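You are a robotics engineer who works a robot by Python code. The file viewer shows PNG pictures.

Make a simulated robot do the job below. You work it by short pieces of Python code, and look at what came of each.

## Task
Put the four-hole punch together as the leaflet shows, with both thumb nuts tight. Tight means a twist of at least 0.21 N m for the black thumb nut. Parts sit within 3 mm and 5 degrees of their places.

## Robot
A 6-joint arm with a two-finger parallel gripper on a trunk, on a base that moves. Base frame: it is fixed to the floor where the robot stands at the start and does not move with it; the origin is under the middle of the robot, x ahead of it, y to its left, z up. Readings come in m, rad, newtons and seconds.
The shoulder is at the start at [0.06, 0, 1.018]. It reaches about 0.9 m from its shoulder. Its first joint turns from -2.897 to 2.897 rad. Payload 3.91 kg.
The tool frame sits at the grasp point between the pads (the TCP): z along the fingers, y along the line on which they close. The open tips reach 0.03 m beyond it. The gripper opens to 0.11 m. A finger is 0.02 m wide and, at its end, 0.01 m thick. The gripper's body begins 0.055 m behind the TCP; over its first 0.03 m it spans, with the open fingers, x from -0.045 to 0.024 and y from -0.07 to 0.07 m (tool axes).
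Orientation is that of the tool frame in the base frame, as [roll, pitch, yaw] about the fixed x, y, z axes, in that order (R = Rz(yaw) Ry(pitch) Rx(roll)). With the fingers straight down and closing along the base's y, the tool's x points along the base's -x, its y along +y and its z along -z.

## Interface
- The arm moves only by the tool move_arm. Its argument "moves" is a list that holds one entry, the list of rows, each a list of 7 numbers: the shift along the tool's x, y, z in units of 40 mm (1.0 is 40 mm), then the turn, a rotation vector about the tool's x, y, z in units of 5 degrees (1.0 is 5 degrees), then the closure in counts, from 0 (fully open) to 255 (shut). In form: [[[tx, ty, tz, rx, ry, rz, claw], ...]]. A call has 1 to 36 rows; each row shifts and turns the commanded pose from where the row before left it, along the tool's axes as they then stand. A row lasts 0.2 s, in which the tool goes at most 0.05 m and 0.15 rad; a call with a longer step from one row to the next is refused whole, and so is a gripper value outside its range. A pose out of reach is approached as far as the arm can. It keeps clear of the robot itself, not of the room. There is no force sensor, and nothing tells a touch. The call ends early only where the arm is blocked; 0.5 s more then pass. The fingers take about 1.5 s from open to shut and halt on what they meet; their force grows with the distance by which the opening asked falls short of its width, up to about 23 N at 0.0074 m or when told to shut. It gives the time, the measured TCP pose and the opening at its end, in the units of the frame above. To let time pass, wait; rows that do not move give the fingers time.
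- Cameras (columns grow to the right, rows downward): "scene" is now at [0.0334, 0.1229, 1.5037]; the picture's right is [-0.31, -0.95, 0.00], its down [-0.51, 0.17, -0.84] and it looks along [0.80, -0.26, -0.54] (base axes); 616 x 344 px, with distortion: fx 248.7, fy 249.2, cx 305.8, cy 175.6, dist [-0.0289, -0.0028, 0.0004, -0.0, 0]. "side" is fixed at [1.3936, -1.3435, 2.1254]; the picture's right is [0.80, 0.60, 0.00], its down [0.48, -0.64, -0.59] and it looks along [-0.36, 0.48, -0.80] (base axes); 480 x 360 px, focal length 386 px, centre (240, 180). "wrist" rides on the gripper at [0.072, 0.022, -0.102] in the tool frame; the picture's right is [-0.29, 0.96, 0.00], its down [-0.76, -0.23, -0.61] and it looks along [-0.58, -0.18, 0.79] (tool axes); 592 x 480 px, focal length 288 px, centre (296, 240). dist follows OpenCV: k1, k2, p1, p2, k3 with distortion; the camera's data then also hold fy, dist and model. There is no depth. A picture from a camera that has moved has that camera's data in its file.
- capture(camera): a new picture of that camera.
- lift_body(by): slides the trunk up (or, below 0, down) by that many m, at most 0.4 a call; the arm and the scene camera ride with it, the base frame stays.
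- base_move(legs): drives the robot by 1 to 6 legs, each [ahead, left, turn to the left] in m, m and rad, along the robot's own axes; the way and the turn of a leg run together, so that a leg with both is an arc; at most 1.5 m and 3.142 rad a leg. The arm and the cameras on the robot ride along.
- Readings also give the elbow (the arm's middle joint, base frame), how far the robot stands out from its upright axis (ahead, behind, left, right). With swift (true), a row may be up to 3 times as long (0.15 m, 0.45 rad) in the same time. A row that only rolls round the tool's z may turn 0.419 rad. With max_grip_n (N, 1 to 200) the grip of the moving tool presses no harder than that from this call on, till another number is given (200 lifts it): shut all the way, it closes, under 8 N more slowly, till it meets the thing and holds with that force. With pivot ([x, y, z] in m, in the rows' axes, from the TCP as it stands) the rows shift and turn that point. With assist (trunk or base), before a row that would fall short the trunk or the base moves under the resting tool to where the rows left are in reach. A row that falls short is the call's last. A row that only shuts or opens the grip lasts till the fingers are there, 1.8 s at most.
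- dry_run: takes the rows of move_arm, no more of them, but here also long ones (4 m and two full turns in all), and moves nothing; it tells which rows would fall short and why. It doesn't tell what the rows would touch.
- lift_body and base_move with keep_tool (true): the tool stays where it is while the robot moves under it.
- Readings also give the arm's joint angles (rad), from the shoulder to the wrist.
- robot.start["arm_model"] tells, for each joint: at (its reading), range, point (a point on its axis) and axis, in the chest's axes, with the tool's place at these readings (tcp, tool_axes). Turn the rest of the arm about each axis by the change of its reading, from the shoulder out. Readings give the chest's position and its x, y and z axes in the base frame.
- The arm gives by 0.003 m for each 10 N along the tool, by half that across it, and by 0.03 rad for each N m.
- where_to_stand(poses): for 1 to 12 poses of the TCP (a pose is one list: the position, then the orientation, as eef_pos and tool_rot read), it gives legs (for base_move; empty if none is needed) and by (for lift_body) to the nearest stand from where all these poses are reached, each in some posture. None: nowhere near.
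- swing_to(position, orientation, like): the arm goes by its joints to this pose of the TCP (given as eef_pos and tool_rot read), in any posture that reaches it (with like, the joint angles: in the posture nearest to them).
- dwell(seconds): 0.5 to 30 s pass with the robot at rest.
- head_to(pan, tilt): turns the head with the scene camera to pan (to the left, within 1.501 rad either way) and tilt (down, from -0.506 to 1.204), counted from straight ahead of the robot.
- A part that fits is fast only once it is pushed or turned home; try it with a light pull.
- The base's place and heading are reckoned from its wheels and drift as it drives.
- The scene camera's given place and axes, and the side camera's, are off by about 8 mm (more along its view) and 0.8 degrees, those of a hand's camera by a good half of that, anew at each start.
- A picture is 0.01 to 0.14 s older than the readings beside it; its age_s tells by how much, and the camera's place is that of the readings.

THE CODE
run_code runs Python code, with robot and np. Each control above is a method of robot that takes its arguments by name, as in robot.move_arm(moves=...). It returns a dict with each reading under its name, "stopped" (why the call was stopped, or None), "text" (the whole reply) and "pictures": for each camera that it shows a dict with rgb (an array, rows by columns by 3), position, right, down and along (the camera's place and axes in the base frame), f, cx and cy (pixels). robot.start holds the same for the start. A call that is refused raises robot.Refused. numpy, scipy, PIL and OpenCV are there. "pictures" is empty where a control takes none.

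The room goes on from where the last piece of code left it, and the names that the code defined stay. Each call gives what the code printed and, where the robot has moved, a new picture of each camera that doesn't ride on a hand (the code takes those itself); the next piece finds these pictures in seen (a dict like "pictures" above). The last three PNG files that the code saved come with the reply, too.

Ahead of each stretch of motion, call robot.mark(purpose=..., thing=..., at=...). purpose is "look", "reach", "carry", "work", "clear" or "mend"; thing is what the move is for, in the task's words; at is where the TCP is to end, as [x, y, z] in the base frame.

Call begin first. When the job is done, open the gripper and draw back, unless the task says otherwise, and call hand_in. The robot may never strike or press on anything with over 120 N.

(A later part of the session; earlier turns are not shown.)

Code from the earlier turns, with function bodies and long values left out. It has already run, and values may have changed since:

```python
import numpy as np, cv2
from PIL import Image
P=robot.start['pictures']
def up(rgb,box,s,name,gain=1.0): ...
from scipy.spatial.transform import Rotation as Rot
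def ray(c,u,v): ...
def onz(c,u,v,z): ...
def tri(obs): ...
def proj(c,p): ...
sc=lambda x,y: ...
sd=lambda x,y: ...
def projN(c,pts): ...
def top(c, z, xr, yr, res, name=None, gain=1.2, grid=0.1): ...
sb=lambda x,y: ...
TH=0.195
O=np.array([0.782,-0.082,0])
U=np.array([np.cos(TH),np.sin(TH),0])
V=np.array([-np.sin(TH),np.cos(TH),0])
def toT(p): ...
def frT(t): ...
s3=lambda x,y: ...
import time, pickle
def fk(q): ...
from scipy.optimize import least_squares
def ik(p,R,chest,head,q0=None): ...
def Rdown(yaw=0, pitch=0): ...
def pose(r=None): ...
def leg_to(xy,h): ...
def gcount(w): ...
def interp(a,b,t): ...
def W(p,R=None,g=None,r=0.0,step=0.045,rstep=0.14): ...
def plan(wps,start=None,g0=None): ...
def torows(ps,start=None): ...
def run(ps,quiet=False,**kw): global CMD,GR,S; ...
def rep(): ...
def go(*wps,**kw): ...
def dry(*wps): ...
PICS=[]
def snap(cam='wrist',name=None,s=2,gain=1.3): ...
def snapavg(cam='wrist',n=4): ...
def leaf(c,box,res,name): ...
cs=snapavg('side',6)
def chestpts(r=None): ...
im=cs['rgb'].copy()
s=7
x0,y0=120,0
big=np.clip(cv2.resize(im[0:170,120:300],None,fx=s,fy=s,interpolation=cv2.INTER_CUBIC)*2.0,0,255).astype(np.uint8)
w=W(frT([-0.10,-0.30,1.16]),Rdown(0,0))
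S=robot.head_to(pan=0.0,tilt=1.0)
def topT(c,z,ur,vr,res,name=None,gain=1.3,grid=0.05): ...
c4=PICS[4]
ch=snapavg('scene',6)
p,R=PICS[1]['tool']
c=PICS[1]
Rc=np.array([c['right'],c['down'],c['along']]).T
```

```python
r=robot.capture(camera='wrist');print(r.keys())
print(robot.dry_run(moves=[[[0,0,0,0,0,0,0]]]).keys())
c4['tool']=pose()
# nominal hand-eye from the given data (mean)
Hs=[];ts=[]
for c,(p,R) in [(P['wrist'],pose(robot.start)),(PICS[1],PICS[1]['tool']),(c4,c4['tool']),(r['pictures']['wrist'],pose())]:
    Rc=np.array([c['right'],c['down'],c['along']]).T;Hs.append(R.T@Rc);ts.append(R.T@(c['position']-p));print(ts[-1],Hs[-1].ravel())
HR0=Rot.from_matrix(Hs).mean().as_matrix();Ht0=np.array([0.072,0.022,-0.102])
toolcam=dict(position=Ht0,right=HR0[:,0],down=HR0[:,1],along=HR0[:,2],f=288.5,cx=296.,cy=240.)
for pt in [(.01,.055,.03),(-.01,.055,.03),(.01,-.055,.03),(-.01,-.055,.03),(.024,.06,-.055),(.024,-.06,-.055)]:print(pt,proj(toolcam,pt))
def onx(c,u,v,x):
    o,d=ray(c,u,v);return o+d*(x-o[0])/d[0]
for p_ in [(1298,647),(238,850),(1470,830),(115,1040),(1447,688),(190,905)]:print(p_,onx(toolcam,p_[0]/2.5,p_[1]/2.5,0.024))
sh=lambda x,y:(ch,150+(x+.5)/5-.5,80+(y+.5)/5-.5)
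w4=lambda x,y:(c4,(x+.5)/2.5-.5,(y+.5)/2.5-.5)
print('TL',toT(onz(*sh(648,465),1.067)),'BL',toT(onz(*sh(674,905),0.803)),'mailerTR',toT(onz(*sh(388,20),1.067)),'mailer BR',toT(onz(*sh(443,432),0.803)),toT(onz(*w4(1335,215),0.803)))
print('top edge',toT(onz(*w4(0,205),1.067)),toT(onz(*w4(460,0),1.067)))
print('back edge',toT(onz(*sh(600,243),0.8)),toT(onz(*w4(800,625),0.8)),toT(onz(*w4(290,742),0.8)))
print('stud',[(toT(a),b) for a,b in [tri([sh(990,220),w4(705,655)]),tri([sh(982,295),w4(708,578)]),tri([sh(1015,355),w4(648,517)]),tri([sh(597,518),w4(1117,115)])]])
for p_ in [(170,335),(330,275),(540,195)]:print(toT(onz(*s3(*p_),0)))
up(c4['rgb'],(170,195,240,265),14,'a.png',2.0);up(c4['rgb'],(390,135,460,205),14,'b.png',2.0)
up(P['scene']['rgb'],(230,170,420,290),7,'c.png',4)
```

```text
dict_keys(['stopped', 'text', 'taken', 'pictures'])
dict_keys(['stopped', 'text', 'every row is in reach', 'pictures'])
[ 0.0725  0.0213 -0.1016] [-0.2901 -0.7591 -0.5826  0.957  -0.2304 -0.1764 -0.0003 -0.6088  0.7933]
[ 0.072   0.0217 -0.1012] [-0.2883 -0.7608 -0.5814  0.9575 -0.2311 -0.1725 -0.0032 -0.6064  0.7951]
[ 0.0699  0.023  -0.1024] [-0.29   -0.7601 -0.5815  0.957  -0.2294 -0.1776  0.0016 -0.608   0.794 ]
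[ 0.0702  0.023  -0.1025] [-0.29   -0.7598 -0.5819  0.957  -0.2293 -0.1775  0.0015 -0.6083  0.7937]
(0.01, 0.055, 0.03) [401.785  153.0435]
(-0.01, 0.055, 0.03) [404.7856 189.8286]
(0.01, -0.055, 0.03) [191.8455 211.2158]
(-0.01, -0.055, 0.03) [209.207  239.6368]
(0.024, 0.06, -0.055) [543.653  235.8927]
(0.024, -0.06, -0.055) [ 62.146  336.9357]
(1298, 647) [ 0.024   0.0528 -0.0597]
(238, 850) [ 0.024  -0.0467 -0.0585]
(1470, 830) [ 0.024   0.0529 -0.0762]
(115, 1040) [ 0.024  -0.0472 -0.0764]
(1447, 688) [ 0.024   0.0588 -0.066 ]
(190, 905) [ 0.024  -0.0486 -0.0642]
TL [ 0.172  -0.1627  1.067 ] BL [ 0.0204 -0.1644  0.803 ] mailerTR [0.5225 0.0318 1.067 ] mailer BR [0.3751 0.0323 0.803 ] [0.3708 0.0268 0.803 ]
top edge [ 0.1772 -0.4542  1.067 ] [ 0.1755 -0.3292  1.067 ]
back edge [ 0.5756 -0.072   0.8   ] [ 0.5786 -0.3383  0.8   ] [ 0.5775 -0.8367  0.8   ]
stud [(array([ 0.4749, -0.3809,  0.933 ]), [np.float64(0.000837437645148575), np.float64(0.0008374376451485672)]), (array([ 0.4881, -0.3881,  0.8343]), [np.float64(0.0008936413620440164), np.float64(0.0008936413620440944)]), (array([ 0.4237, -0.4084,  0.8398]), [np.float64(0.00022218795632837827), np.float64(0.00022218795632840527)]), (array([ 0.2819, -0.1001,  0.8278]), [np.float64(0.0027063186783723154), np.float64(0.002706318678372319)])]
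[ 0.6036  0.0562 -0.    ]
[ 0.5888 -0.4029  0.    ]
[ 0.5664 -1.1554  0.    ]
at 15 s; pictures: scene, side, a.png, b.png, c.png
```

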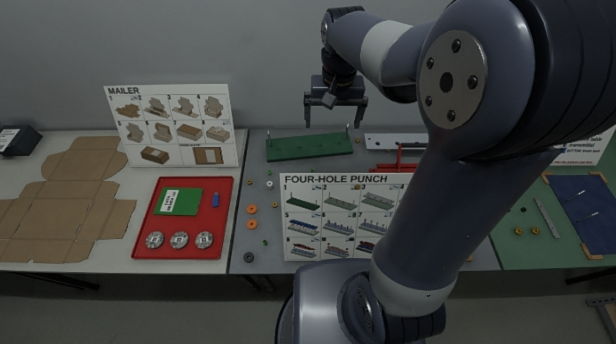

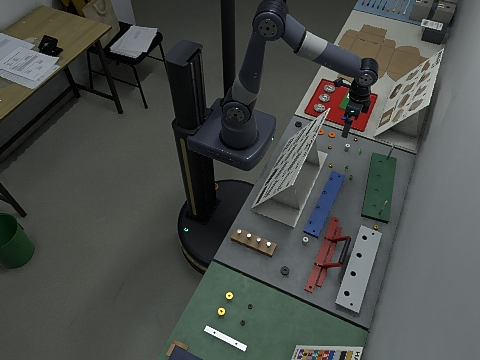

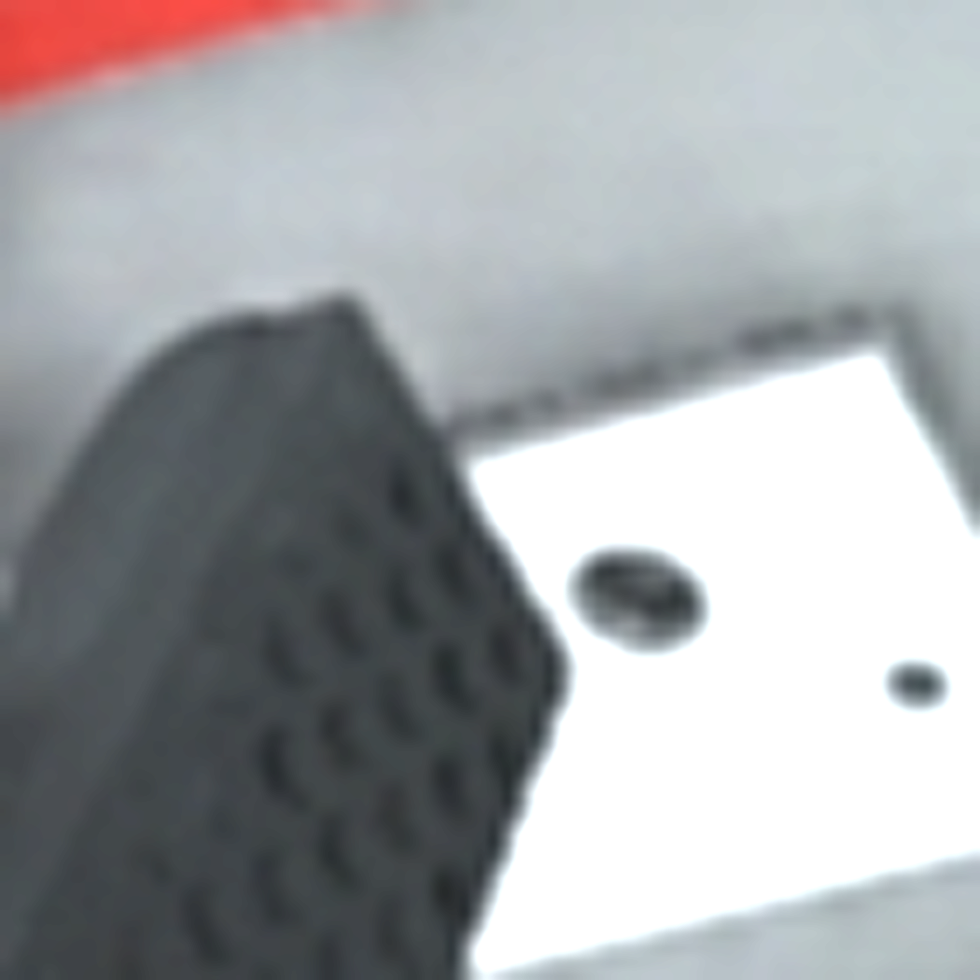

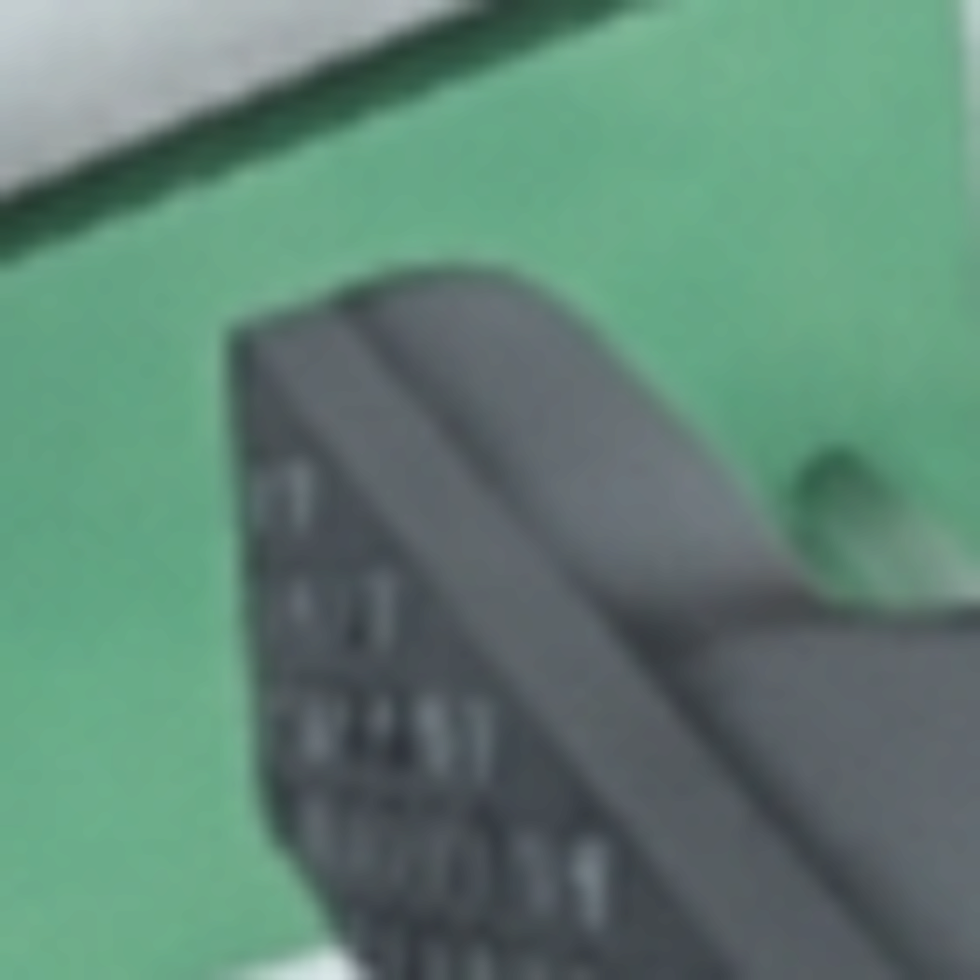

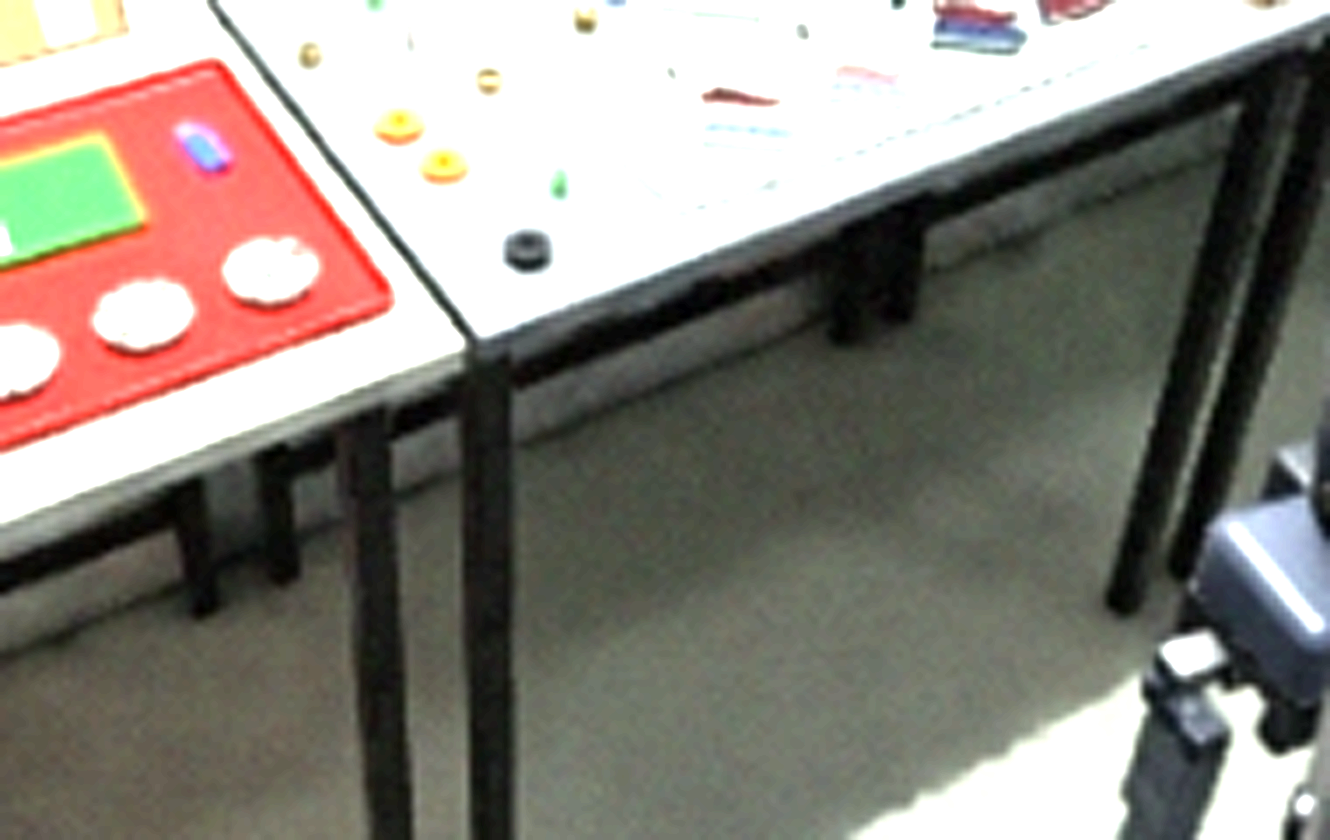

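```python
from scipy.spatial import cKDTree
def prism(uz,v0,v1,d=0.005):
    pts=[];uz=np.array(uz)
    for a,b in zip(uz[:-1],uz[1:]):
        for t in np.linspace(0,1,int(np.linalg.norm(b-a)/d)+2):
            q=a+(b-a)*t
            for v in np.arange(v0,v1+1e-6,d):pts.append([q[0],v,q[1]])
    return pts
def tripts(uz,v,d=0.005):
    a,b,c=np.array(uz);return [[*(a+(b-a)*s+(c-a)*t)[:1],v,(a+(b-a)*s+(c-a)*t)[1]] for s in np.linspace(0,1,60) for t in np.linspace(0,1,40) if s+t<=1]
OBS={}
OBS['leaf']=np.array(prism([(0.02,0.8),(0.178,1.069)],-0.587,-0.16)+prism([(0.02,0.804),(0.216,0.804)],-0.587,-0.16)+tripts([(0.02,.8),(.178,1.06),(.208,.8)],-0.25)+tripts([(0.02,.8),(.178,1.06),(.208,.8)],-0.497))
OBS['mailer']=np.array(prism([(0.37,0.8),(0.523,1.069)],0.025,0.3))
OBS['wall']=np.array(prism([(0.585,0.8),(0.585,1.4)],-0.95,0.1,0.008))
OBS['stud']=np.array([[a+dx,b+dy,z] for a,b in [(0.460,-0.09),(0.498,-0.392)] for z in np.arange(.816,.916,.003) for dx,dy in[(.004,0),(-.004,0),(0,.004),(0,-.004)]])
def boxd(P_,lo,hi):
    d=np.maximum(np.maximum(np.array(lo)-P_,P_-np.array(hi)),0);return np.linalg.norm(d,axis=1)
def segd(P_,a,b):
    t=np.clip((P_-a)@(b-a)/((b-a)@(b-a)),0,1);return np.linalg.norm(P_-a-t[:,None]*(b-a),axis=1)
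RT=np.array([U,V,[0,0,1]])
def clear(p,R,op=0.04,q0=None,skip=()):
    q,e,pts=ik(p,R,np.array(S['chest position']),np.arctan2(S['chest axes'][0][1],S['chest axes'][0][0]),q0)
    pt=np.array([toT(x) for x in pts]);Rt=RT@R;t=toT(p);out={}
    ax=np.cross(pt[5]-pt[4],pt[6]-pt[5]);ax/=np.linalg.norm(ax)+1e-9
    for n,Q in OBS.items():
        if n in skip:continue
        L=(Q-t)@Rt;h=op/2;Lw=Q-pt[5];la=Lw@ax
        ds=dict(f=min(boxd(L,(-.01,h,-.055),(.01,h+.013,.03)).min(),boxd(L,(-.01,-h-.013,-.055),(.01,-h,.03)).min()),
            body=boxd(L,(-.045,-max(.058,h+.016),-.085),(.024,max(.058,h+.016),-.055)).min(),body2=boxd(L,(-.045,-.062,-.125),(.03,.062,-.085)).min(),
            cam=min(segd(L,np.array([.075,.023,-.106]),np.array([.083,.025,-.117])).min()-.021,segd(L,np.array([.08,.024,-.115]),np.array([.03,.01,-.15])).min()-.008),
            neck=segd(L,np.array([0,0,-.12]),np.array([0,0,-.205])).min()-.038,
            wrist=np.hypot(np.maximum(np.abs(la)-.046,0),np.maximum(np.linalg.norm(Lw-la[:,None]*ax,axis=1)-.037,0)).min(),
            fore=min(segd(Q,pt[4],pt[5]).min()-.039,segd(Q,pt[3],pt[4]).min()-.05),upper=segd(Q,pt[1],pt[3]).min()-.056)
        k=min(ds,key=ds.get);out[n]=(k,round(float(ds[k]),3))
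    return q,e,out
def check(ps,skip=()):
    best={};q=np.array(S['joint angles']);emax=0;qs=[]
    for p,R,g in ps:
        q,e,o=clear(p,R,0.11*(1-g/255),q,skip);emax=max(emax,e);qs.append(q)
        for n,v in o.items():
            if n not in best or v[1]<best[n][1]:best[n]=v
    qs=np.array(qs)
    print(len(ps),'rows; ik err',round(emax,4),best,'elbow min',qs[:,3].min().round(2),'J6 min',qs[:,5].min().round(2),'J7',qs[:,6].min().round(2),qs[:,6].max().round(2))
    return min(v[1] for v in best.values()),emax
D=np.radians
def WT(u,v,z,yaw=None,lean=0,**k):return W(frT([u,v,z]),None if yaw is None else Rdown(D(yaw),D(lean)),**k)
def sgo(*wps,margin=0.005,skip=(),**kw):
    ps=plan(wps);m,e=check(ps,skip)
    if m<margin or e>1e-3:raise RuntimeError('clearance')
    run(ps,**kw)
def look(name=None,n=4,s=2.5):
    time.sleep(0.35);c=snapavg('wrist',n)
    if name:up(c['rgb'],(0,0,592,360),s,name,1.3)
    return c
robot.mark(purpose='reach',thing='brass die',at=list(frT([0.30,-0.027,0.838])))
sgo(WT(0.39,-0.24,1.0,-10))
cA=look('a.png')
sgo(WT(0.31,-0.06,0.97,-70,r=0.05,g=gcount(0.05)),WT(0.30,-0.03,0.92,-95))
cB=look('b.png')
```

```text
6 rows; ik err 0.0 {'leaf': ('f', 0.103), 'mailer': ('f', 0.205), 'wall': ('body', 0.138), 'stud': ('f', 0.109)} elbow min 1.21 J6 min 1.05 J7 0.24 0.45
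t 16.9 T [ 0.392  -0.2397  1.0014] err mm [2.  0.3 1.4] rot deg [-0.03 -0.    0.29] open 0.11 q [-0.267, 0.876, 0.0, 1.21, 0.0, 1.054, 0.442] chestz 1.1419
pic 6
12 rows; ik err 0.0 {'leaf': ('body2', 0.095), 'mailer': ('f', 0.086), 'wall': ('body2', 0.142), 'stud': ('f', 0.091)} elbow min 1.15 J6 min 0.94 J7 0.54 2.35
t 19.9 T [ 0.3006 -0.0287  0.9201] err mm [0.6 1.3 0.1] rot deg [-0.18  0.07 -0.15] open 0.0502 q [-0.689, 1.052, 0.0, 1.15, -0.002, 0.939, 2.354] chestz 1.1427
pic 7
at 20 s; pictures: scene, side, a.png, b.png
```

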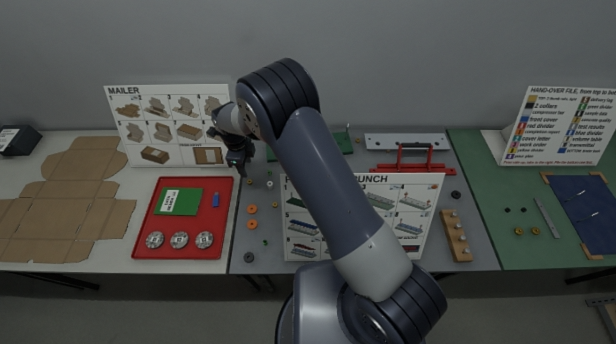

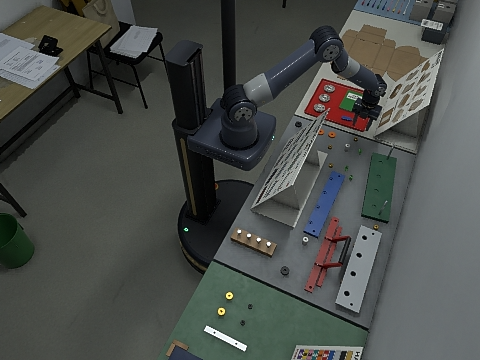

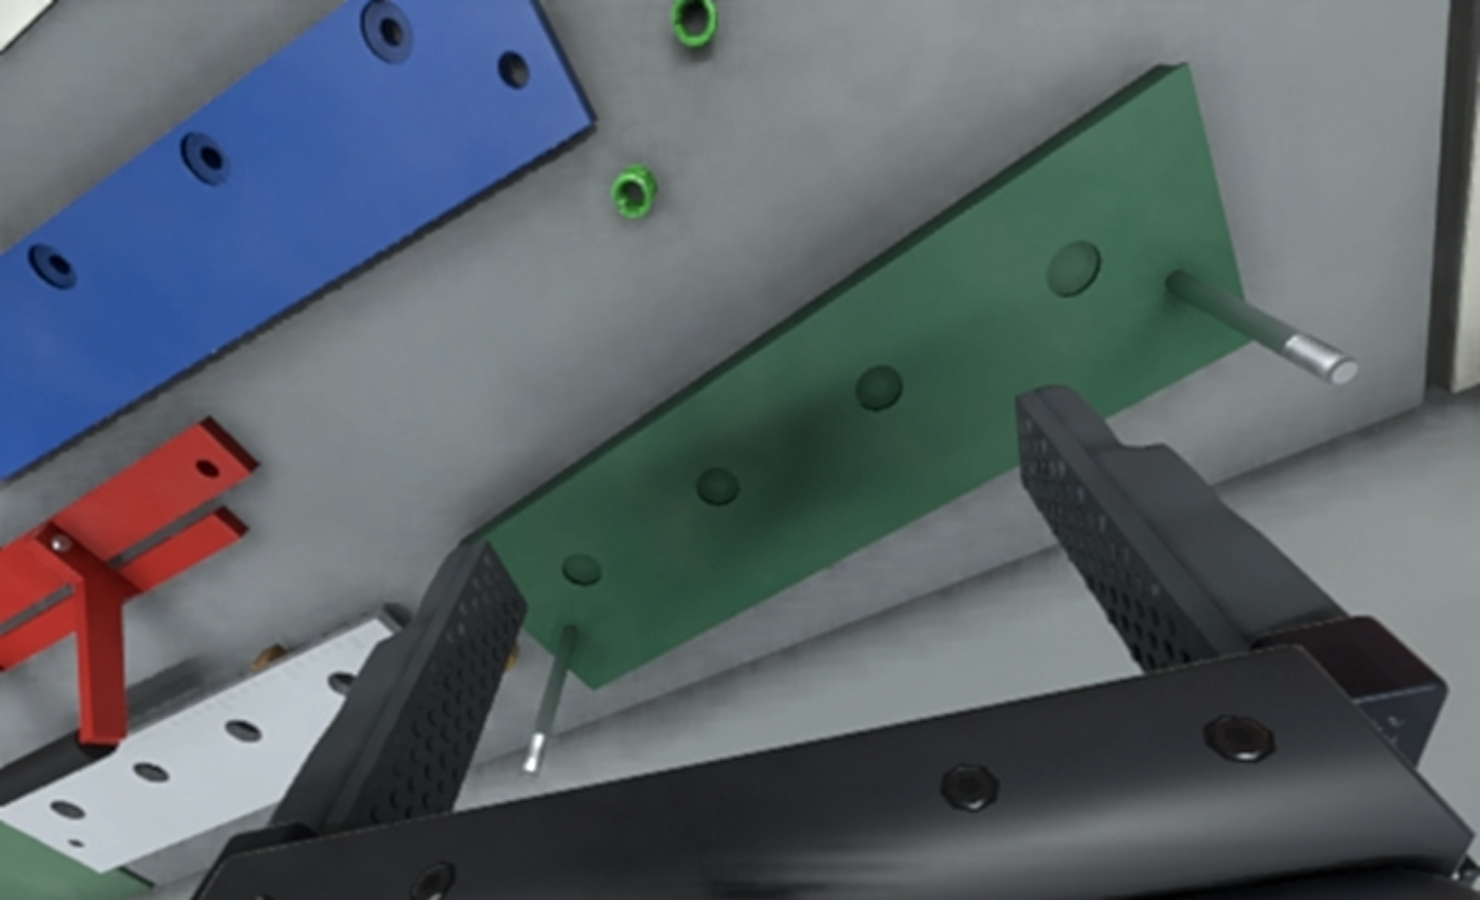

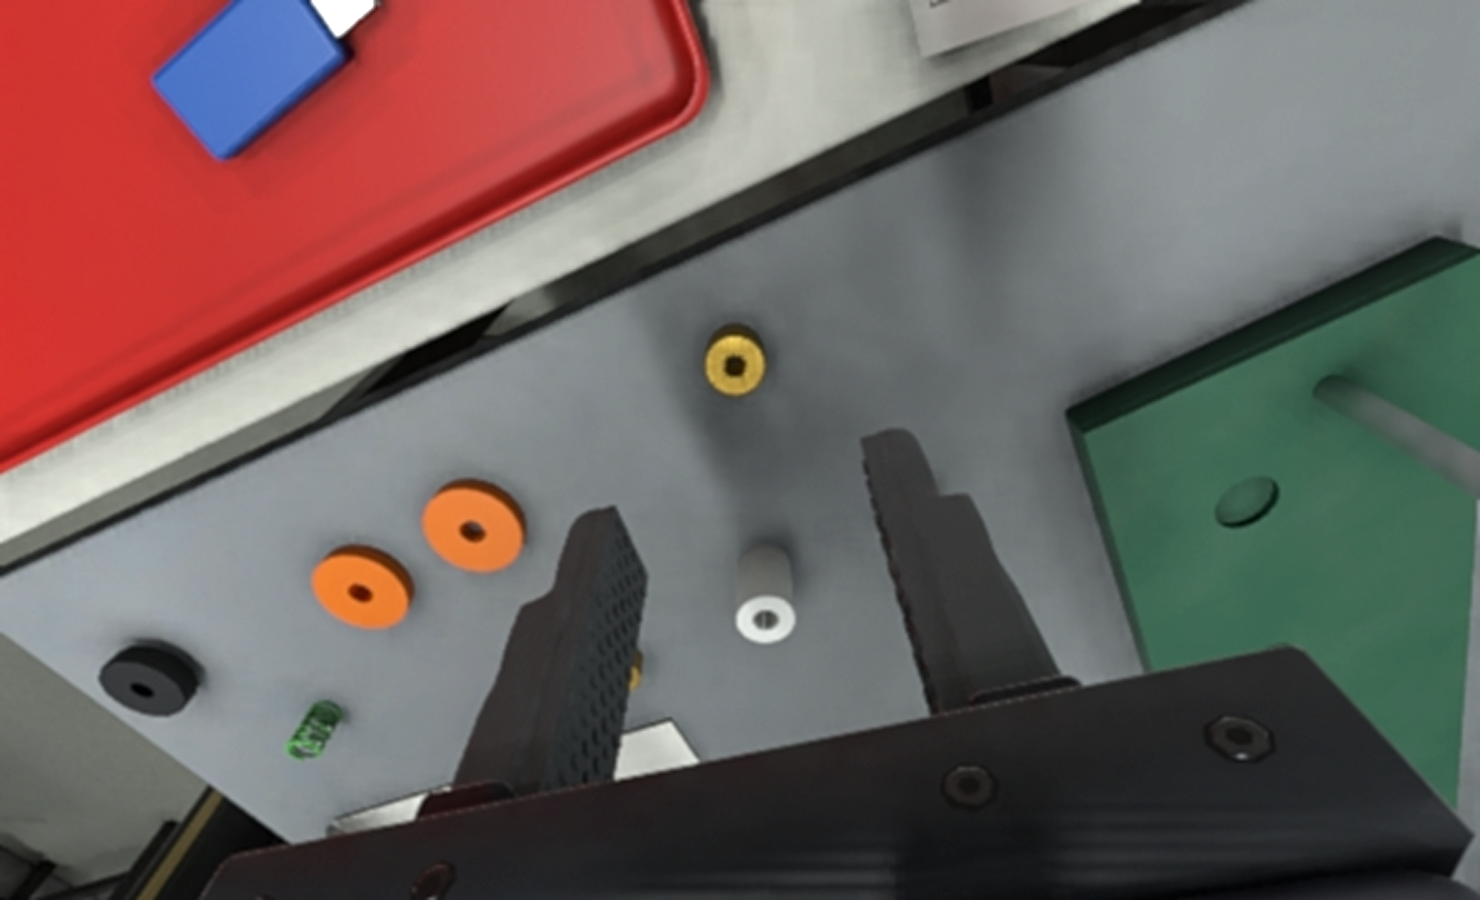

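```python
from scipy.ndimage import map_coordinates,gaussian_filter1d
HE=dict(R=HR0.copy(),t=Ht0.copy(),f=288.5)
def mkcam(Rc,pc,f=None):return dict(position=pc,right=Rc[:,0],down=Rc[:,1],along=Rc[:,2],f=f or HE['f'],cx=295.5,cy=239.5)
def given(c):
    Rc=Rot.from_matrix(np.array([c['right'],c['down'],c['along']]).T).as_matrix();Rt=Rc@HR0.T
    return np.array(c['position'])-Rt@Ht0,Rt
def toolT(c,src=None):
    if src is None and 'ref' in c:return c['ref']
    p,R=given(c) if src=='given' else c['tool']
    return toT(p),RT@R
def camT(c,src=None):
    p,R=toolT(c,src);m=mkcam(R@HE['R'],p+R@HE['t']);m['rgb']=c['rgb'];return m
def camTool(c):
    m=mkcam(HE['R'],HE['t']);m['rgb']=c['rgb'];return m
def samp(m,pts,order=3):
    u,v=projN(m,pts)
    return np.stack([map_coordinates(m['rgb'][...,k].astype(float),[v,u],order=order,mode='nearest') for k in range(3)],-1)
VIS=[]
def fitc(m,cen,r,win=0.0015,arc=None,fixr=False,iters=3,sgn=0,label='',ax=None):
    cen=np.array(cen,float);ex,ey=(np.array([1.,0,0]),np.array([0,1.,0])) if ax is None else ax
    for it in range(iters):
        a=np.radians(np.arange(0,360,6) if arc is None else np.arange(arc[0],arc[1],4));w=win if it==0 else min(win,max(win*0.6,0.0008))
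        rr=r+np.linspace(-w,w,41);dirs=np.cos(a)[:,None]*ex+np.sin(a)[:,None]*ey
        I=samp(m,cen+dirs[:,None,:]*rr[None,:,None])
        dI=np.gradient(gaussian_filter1d(I,1.5,axis=1,mode='nearest'),axis=1)
        g=np.linalg.norm(dI,axis=2) if sgn==0 else np.maximum(sgn*dI.sum(2),0)
        j=np.clip(g[:,2:-2].argmax(1)+2,1,39);i=np.arange(len(a));d2=g[i,j-1]-2*g[i,j]+g[i,j+1]
        off=np.clip(0.5*(g[i,j-1]-g[i,j+1])/np.where(d2<0,d2,-1e9),-1,1);re=rr[j]+off*(rr[1]-rr[0]);wt=np.sqrt(np.clip(g[i,j]/(np.median(g[i,j])+1e-9),0,1))
        xy=np.c_[np.cos(a),np.sin(a)]*re[:,None]
        s=least_squares(lambda x:wt*(np.linalg.norm(xy-x[:2],axis=1)-(r if fixr else x[2]))*1e3,[0,0,r],loss='cauchy',f_scale=0.15,x_scale=1e-3)
        E=cen+dirs*re[:,None];cen=cen+s.x[0]*ex+s.x[1]*ey;r=r if fixr else s.x[2]
    px=proj(m,cen);h=max(10,int(1.7*r*m['f']/((cen-m['position'])@m['along'])));k=110/h
    M=np.array([[k,0,110-k*px[0]],[0,k,110-k*px[1]]]);im=cv2.warpAffine(m['rgb'],M,(220,220),flags=cv2.INTER_CUBIC)
    im=np.clip(im*(150/max(im.mean(),50)*0.8),0,255).astype(np.uint8)
    a=np.radians(np.arange(0,360,10));u,v=projN(m,cen+r*(np.cos(a)[:,None]*ex+np.sin(a)[:,None]*ey))
    for x,y in zip(u,v):cv2.circle(im,(int(round(110+k*(x-px[0]))),int(round(110+k*(y-px[1])))),1,(255,0,255),-1)
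    cv2.putText(im,label,(2,14),0,0.5,(255,255,0),1);VIS.append(im)
    return cen,r,px,float(np.median(np.abs(s.fun)))
def showvis(name,cols=7):
    global VIS
    while len(VIS)%cols and len(VIS)>cols:VIS.append(np.zeros((220,220,3),np.uint8))
    Image.fromarray(np.vstack([np.hstack(VIS[i:i+cols]) for i in range(0,len(VIS),cols)])).save(name);VIS=[]
OB={} # (pic,name)->px
def obs(i,n,x,y,z,r,s=2.5,**k):
    m=camT(PICS[i]);c0=onz(m,(x+.5)/s-.5,(y+.5)/s-.5,z)
    cen,r,px,res=fitc(m,c0,r,label='%d %s'%(i,n),**k);OB[i,n]=px;print(i,n,cen,'d %.2f res %.2f'%(2e3*r,res))
for a in [(4,'B1',1258,105,.812,.009),(4,'W1',1117,115,.835,.0105),(4,'R2',947,455,.816,.0095),(4,'R3',834,497,.816,.0095),(4,'R4',731,538,.816,.0095),(4,'bH1',792,252,.812,.0045),(4,'bP1',729,220,.812,.008),(4,'bP2',595,262,.812,.008),(4,'bP3',469,301,.812,.008),(4,'rH1',502,434,.808,.0045),(4,'B3',857,120,.812,.009),(4,'gP1',539,594,.825,.0095),
 (6,'R1',1073,268,.816,.0095),(6,'R2',879,387,.816,.0095),(6,'R3',717,486,.816,.0095),(6,'R4',581,569,.816,.0095),(6,'bH1',513,69,.812,.0045),(6,'bP1',386,31,.812,.008),(6,'bP2',205,158,.812,.008),(6,'bP3',53,266,.812,.008),(6,'rH1',207,468,.808,.0045),(6,'S1',1342,370,.912,.0035),
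 (7,'B1',735,365,.812,.009),(7,'W1',765,619,.835,.0105),(7,'R1',1246,501,.816,.0095),(7,'O1',474,530,.808,.017),(7,'O2',362,592,.808,.017)]:obs(*a)
showvis('a.png')
for i in (4,6,7):
    a,b=toolT(PICS[i]),toolT(PICS[i],'given');print(i,(b[0]-a[0])*1e3,np.degrees(Rot.from_matrix(b[1]@a[1].T).as_rotvec()))
up(cB['rgb'],(220,160,380,260),9,'b.png',2.0)
```

```text
4 B1 [ 0.299 -0.026  0.812] d 16.90 res 0.12
4 W1 [ 0.278  -0.1052  0.835 ] d 20.07 res 0.05
4 R2 [ 0.4486 -0.2047  0.816 ] d 19.48 res 0.16
4 R3 [ 0.4591 -0.2845  0.816 ] d 19.38 res 0.13
4 R4 [ 0.4695 -0.3645  0.816 ] d 19.54 res 0.14
4 bH1 [ 0.2964 -0.2741  0.812 ] d 9.51 res 0.06
4 bP1 [ 0.2708 -0.3036  0.812 ] d 16.65 res 0.12
4 bP2 [ 0.2691 -0.3843  0.812 ] d 16.16 res 0.12
4 bP3 [ 0.2673 -0.4647  0.812 ] d 16.02 res 0.13
4 rH1 [ 0.3507 -0.4886  0.808 ] d 8.82 res 0.11
4 B3 [ 0.2449 -0.2263  0.812 ] d 17.34 res 0.05
4 gP1 [ 0.4702 -0.517   0.825 ] d 17.90 res 0.11
6 R1 [ 0.4386 -0.1243  0.816 ] d 19.43 res 0.08
6 R2 [ 0.4494 -0.2045  0.816 ] d 19.30 res 0.08
6 R3 [ 0.4601 -0.2847  0.816 ] d 19.36 res 0.07
6 R4 [ 0.4709 -0.3648  0.816 ] d 19.24 res 0.10
6 bH1 [ 0.297  -0.2746  0.812 ] d 9.84 res 0.12
6 bP1 [ 0.2711 -0.3044  0.812 ] d 16.30 res 0.06
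6 bP2 [ 0.2694 -0.3854  0.812 ] d 15.78 res 0.10
6 bP3 [ 0.2678 -0.4664  0.812 ] d 15.83 res 0.10
6 rH1 [ 0.3525 -0.4894  0.808 ] d 8.73 res 0.18
6 S1 [ 0.4588 -0.0918  0.912 ] d 7.44 res 0.17
7 B1 [ 0.2996 -0.0275  0.812 ] d 17.13 res 0.04
7 W1 [ 0.28   -0.1033  0.835 ] d 19.80 res 0.05
7 R1 [ 0.4379 -0.1303  0.816 ] d 19.23 res 0.09
7 O1 [ 0.1922 -0.0488  0.808 ] d 33.87 res 0.10
7 O2 [ 0.1378 -0.0558  0.808 ] d 33.87 res 0.09
4 [2.0498 0.8467 0.3711] [-0.0942  0.0194 -0.025 ]
6 [ 0.8754 -0.3028 -0.3805] [ 0.0008 -0.0059 -0.0949]
7 [ 0.7649 -0.9308  0.5051] [ 0.0357 -0.0059 -0.0155]
at 20 s; pictures: a.png, b.png
```

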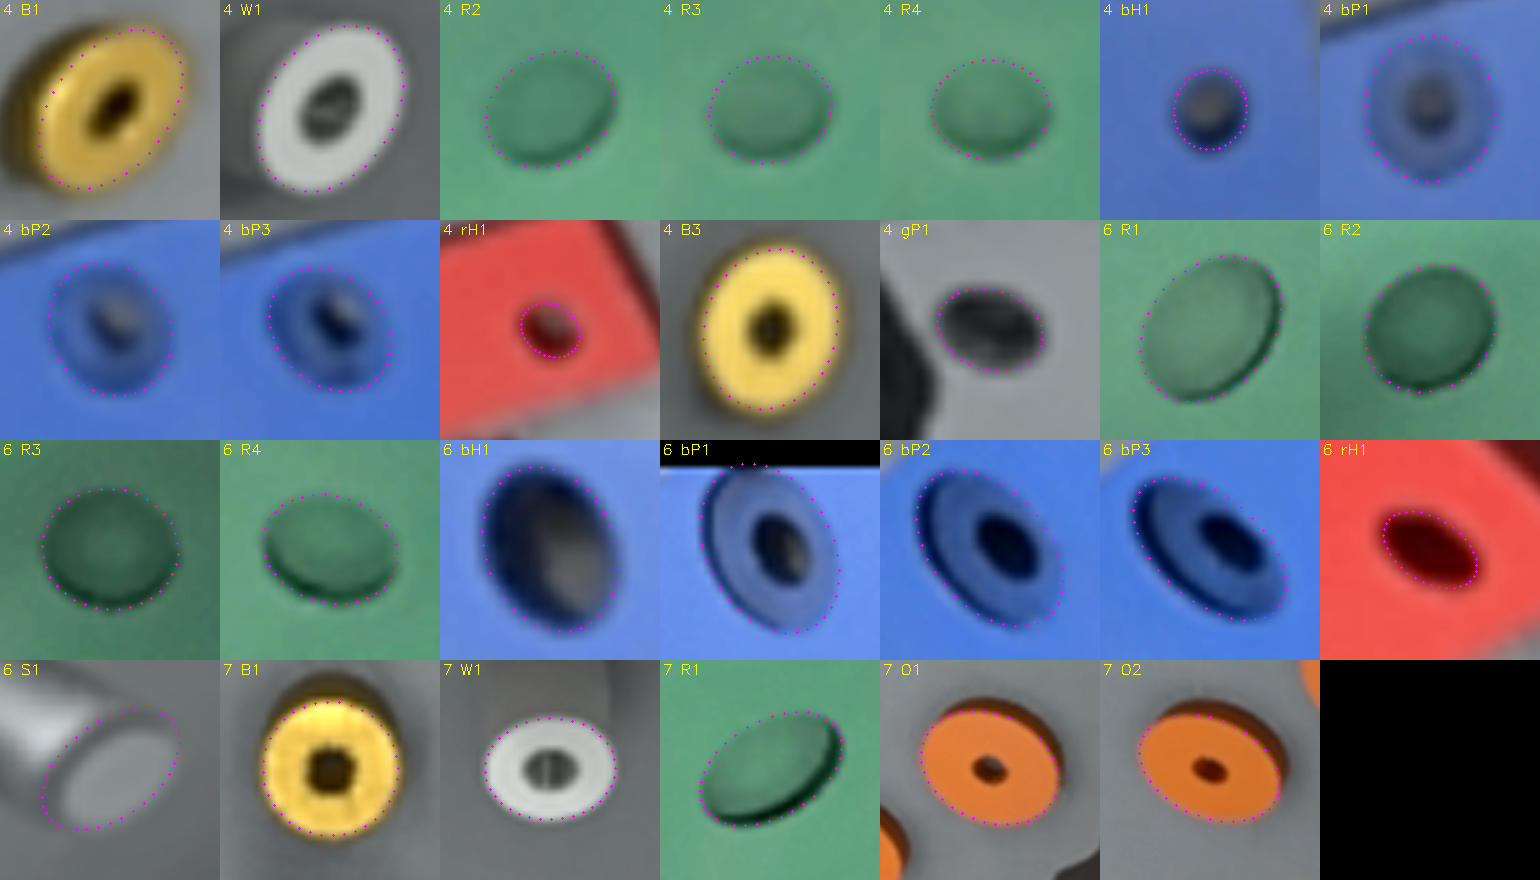

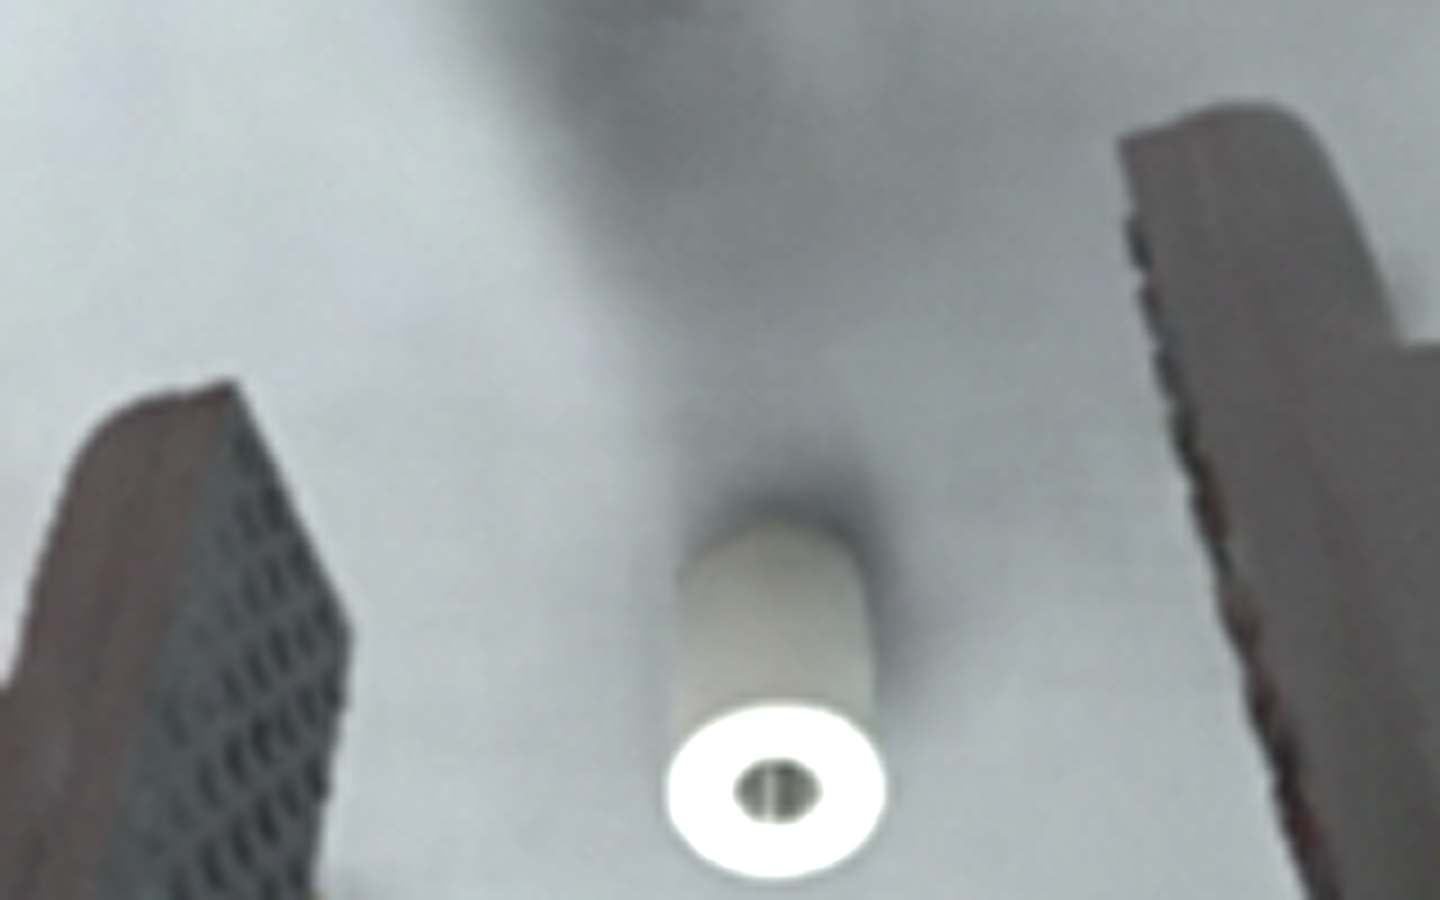

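```python
FING=[((.01,-.055,.03),(194.1,215.4)),((-.01,-.055,.03),(210.4,242.0)),((.01,.055,.03),(405.8,157.7)),((-.01,.055,.03),(408.3,193.3)),
      ((.01,-.0251,.03),(245.4,201.5)),((-.01,-.0251,.03),(258.7,229.7)),((.01,.0251,.03),(343.5,175.1))]
SAMEZ=[['R1','R2','R3','R4'],['bH1','bP1','bP2','bP3']]
DIST=[('R1','R2',.08),('R2','R3',.08),('R3','R4',.08),('bP1','bP2',.08),('bP2','bP3',.08)]
PTS={}
def BA(verbose=True,sp=0.0006,sr=0.0015,sg=0.001,usedist=True,fixhe=False):
    names=sorted({n for i,n in OB if sum(1 for j,k in OB if k==n)>1});ids=sorted({i for i,n in OB if n in names})
    X0=[]
    for n in names:X0.append(tri([(camT(PICS[i]),*OB[i,n]) for i in ids if (i,n) in OB])[0])
    T0={i:(toT(PICS[i]['tool'][0]),RT@PICS[i]['tool'][1]) for i in ids};G0={i:toolT(PICS[i],'given') for i in ids}
    byp={i:[k for k,n in enumerate(names) if (i,n) in OB] for i in ids};pxs={i:np.array([OB[i,names[k]] for k in byp[i]]) for i in ids}
    FP=np.array([a for a,b in FING]);FX=np.array([b for a,b in FING])
    def unpack(x):
        return Rot.from_rotvec(x[:3]).as_matrix()@HR0,Ht0+x[3:6],288.5+x[6]*1e3,x[9:9+6*len(ids)].reshape(-1,6),x[9+6*len(ids):].reshape(-1,3)
    def f(x,det=False):
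        R,t,ff,dp,X=unpack(x);res=[];dd={}
        for k,i in enumerate(ids):
            Rt=Rot.from_rotvec(dp[k,3:]).as_matrix()@T0[i][1];p=T0[i][0]+dp[k,:3]
            e=np.array(projN(mkcam(Rt@R,p+Rt@t,ff),X[byp[i]])).T-pxs[i];dd[i]=e
            res+=[e.ravel()/0.2,dp[k,:3]/sp,dp[k,3:]/sr,(p-G0[i][0])/sg,Rot.from_matrix(Rt@G0[i][1].T).as_rotvec()/sr]
        e=np.array(projN(mkcam(R,t,ff),FP*[1+x[8]*100,1,1]+[0,0,x[7]])).T-FX;dd['f']=e
        res+=[e.ravel()/0.4,x[:3]/0.006,x[3:6]/0.003,[x[6]*1e3/0.3,x[7]/0.0005,x[8]/0.0004]]
        for g in SAMEZ:
            z=np.array([X[names.index(n),2] for n in g if n in names])
            if len(z):res.append((z-z.mean())/0.0002)
        if usedist:res.append([(np.linalg.norm(X[names.index(a)]-X[names.index(b)])-d)/0.0001 for a,b,d in DIST if a in names and b in names])
        return dd if det else np.concatenate(res)
    s=least_squares(f,np.r_[np.zeros(9+6*len(ids)),np.ravel(X0)],x_scale=1e-3,loss='soft_l1',f_scale=2)
    R,t,ff,dp,X=unpack(s.x);HE.update(R=R,t=t,f=ff);sd_=np.sqrt(np.diag(np.linalg.inv(s.jac.T@s.jac)))
    for k,i in enumerate(ids):PICS[i]['ref']=(T0[i][0]+dp[k,:3],Rot.from_rotvec(dp[k,3:]).as_matrix()@T0[i][1])
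    for n,p in zip(names,X):PTS[n]=p
    print('cost',round(s.cost,1),'n',len(s.fun)-len(s.x),'rot',np.degrees(s.x[:3]),'+-',np.degrees(sd_[:3]),'t',t,'+-',sd_[3:6]*1e3,'f',round(ff,2),'tip',s.x[7:9]*1e3)
    if verbose:
        dd=f(s.x,True)
        for k,i in enumerate(ids):print(i,'dp',(dp[k,:3]*1e3).round(2),np.degrees(dp[k,3:]).round(2),'vs given',((PICS[i]['ref'][0]-G0[i][0])*1e3).round(2),'maxpx',np.abs(dd[i]).max().round(2),names[byp[i][np.abs(dd[i]).max(1).argmax()]])
        print('fing',dd['f'].round(1).ravel())
        for k,n in enumerate(names):print(n,X[k],(sd_[9+6*len(ids)+3*k:][:3]*1e3).round(2))
BA(usedist=False);print([np.linalg.norm(PTS[a]-PTS[b]) for a,b,d in DIST])
BA()
```

```text
cost 13.4 n 51 rot [ 0.0332 -0.1444 -0.1853] +- [0.1211 0.1723 0.1073] t [ 0.0738  0.0206 -0.0994] +- [0.4645 0.387  0.5967] f 288.52 tip [-0.0654 -0.4997]
4 dp [0.83 0.3  0.1 ] [-0.05  0.    0.01] vs given [-1.22 -0.55 -0.27] maxpx 0.16 bH1
6 dp [-0.03 -0.29 -0.11] [ 0.01 -0.01 -0.07] vs given [-0.9   0.01  0.27] maxpx 0.08 rH1
7 dp [ 0.21 -0.1   0.14] [ 0.02 -0.   -0.01] vs given [-0.55  0.83 -0.37] maxpx 0.03 W1
fing [-0.3 -0.1 -0.2  0.2  0.2  0.3  0.  -0.4  0.6 -0.3  0.6  0.3 -1.   0. ]
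B1 [ 0.2985 -0.0268  0.8083] [0.53 0.55 1.28]
R1 [ 0.436  -0.1265  0.8164] [0.53 0.54 1.16]
R2 [ 0.4469 -0.2058  0.8164] [0.63 0.58 1.19]
R3 [ 0.4578 -0.2852  0.8164] [0.73 0.72 1.18]
R4 [ 0.4686 -0.3647  0.8164] [0.86 0.94 1.18]
W1 [ 0.2782 -0.1052  0.8289] [0.51 0.57 1.05]
bH1 [ 0.2961 -0.2754  0.8125] [0.67 0.6  1.18]
bP1 [ 0.2706 -0.3049  0.8125] [0.71 0.66 1.18]
bP2 [ 0.269  -0.3851  0.8125] [0.82 0.86 1.18]
bP3 [ 0.2676 -0.4652  0.8125] [0.94 1.13 1.17]
rH1 [ 0.3516 -0.4896  0.8068] [1.   1.25 1.35]
[np.float64(0.08013407432237958), np.float64(0.08010122639302868), np.float64(0.08022769871681479), np.float64(0.08014422264269026), np.float64(0.08010750296216042)]
cost 13.6 n 56 rot [-0.0079 -0.1655 -0.1916] +- [0.0973 0.1643 0.1069] t [ 0.0739  0.0205 -0.0994] +- [0.4509 0.3376 0.5922] f 288.54 tip [-0.0651 -0.5009]
4 dp [ 0.89  0.32 -0.02] [-0.05  0.    0.01] vs given [-1.16 -0.53 -0.4 ] maxpx 0.15 bH1
6 dp [-0.04 -0.23 -0.09] [ 0.01 -0.   -0.08] vs given [-0.91  0.08  0.29] maxpx 0.08 rH1
7 dp [ 0.18 -0.18  0.25] [ 0.02 -0.01 -0.01] vs given [-0.58  0.75 -0.26] maxpx 0.02 W1
fing [-0.3 -0.1 -0.2  0.2  0.2  0.3  0.  -0.4  0.6 -0.3  0.6  0.3 -1.   0. ]
B1 [ 0.2986 -0.0267  0.8088] [0.51 0.53 0.93]
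R1 [ 0.4359 -0.1264  0.8169] [0.51 0.49 0.85]
R2 [ 0.4468 -0.2057  0.8169] [0.6  0.5  0.87]
R3 [ 0.4576 -0.2849  0.8169] [0.68 0.51 0.86]
R4 [ 0.4684 -0.3642  0.8169] [0.78 0.53 0.85]
W1 [ 0.2783 -0.1051  0.8293] [0.49 0.54 0.81]
bH1 [ 0.2962 -0.2752  0.8127] [0.63 0.45 0.93]
bP1 [ 0.2707 -0.3047  0.8127] [0.67 0.49 0.95]
bP2 [ 0.2692 -0.3847  0.8128] [0.78 0.51 0.92]
bP3 [ 0.2678 -0.4647  0.8127] [0.9  0.53 0.91]
rH1 [ 0.3516 -0.4891  0.807 ] [0.98 0.87 1.23]
at 20 s; pictures: none, as the robot has not moved
```

```python
def sideview(m,cen,r,z0,z1,res=0.0001,half=80):
    # unwrap the cylinder side that faces the camera
    a0=np.arctan2(*(m['position']-cen)[[1,0]]);a=a0+np.radians(np.linspace(-half,half,120));zs=np.arange(z1,z0,-res)
    pts=np.stack([cen[0]+r*np.cos(a)[None]+0*zs[:,None],cen[1]+r*np.sin(a)[None]+0*zs[:,None],zs[:,None]+0*a[None]],-1)
    return zs,samp(m,pts)
def edgesz(m,cen,r,z0,z1,n=4,half=40):
    zs,I=sideview(m,cen,r,z0,z1,half=half);pr=gaussian_filter1d(I.mean(1),2,axis=0);g=np.linalg.norm(np.gradient(pr,axis=0),axis=1)
    pk=[j for j in range(1,len(g)-1) if g[j]>g[j-1] and g[j]>=g[j+1]];pk=sorted(pk,key=lambda j:-g[j])[:n]
    return [(round(float(zs[j]),4),round(float(g[j]),2)) for j in sorted(pk)]
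m7=camT(PICS[7]);m4=camT(PICS[4]);m6=camT(PICS[6])
for m in(m7,m4):
    cen,r,_,_=fitc(m,PTS['B1'],.0087);print(cen,2*r,edgesz(m,cen,r,0.785,0.815))
    cen,r,_,_=fitc(m,PTS['W1'],.01);print(cen,2*r,edgesz(m,cen,r,0.785,0.84))
cen,r,_,_=fitc(m7,[0.1922,-0.0488,0.807],.017,win=.003);print(cen,2*r,edgesz(m7,cen,r,0.785,0.815))
for m in(m7,m6):
    cen,r,_,_=fitc(m,PTS['R1'],.0095);print(cen,2*r)
VIS=[]
up(PICS[7]['rgb'],(265,115,325,175),14,'a.png',1.6);up(PICS[7]['rgb'],(410,80,592,240),8,'b.png',2.2);up(PICS[6]['rgb'],(400,70,570,180),8,'c.png',2.0)
```

```text
[ 0.2986 -0.0267  0.8088] 0.01722973704496362 [(0.8143, 0.63), (0.8087, 4.04), (0.8043, 0.44), (0.7965, 1.3)]
[ 0.2783 -0.1051  0.8293] 0.02022589020272969 [(0.8371, 3.47), (0.8291, 5.01), (0.8007, 0.49), (0.7915, 0.36)]
[ 0.2985 -0.0267  0.8088] 0.016926600584562516 [(0.8122, 1.28), (0.8077, 4.06), (0.7977, 2.54), (0.7869, 0.16)]
[ 0.2783 -0.1051  0.8293] 0.020225502963791817 [(0.8396, 0.53), (0.8293, 3.74), (0.8059, 0.44), (0.798, 0.9)]
[ 0.192  -0.0475  0.807 ] 0.03370786752800253 [(0.8069, 4.51), (0.7999, 3.24), (0.7932, 0.39), (0.7871, 0.15)]
[ 0.4359 -0.1264  0.8169] 0.01898443574311225
[ 0.4359 -0.1264  0.8169] 0.019224135541108297
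at 20 s; pictures: a.png, b.png, c.png
```

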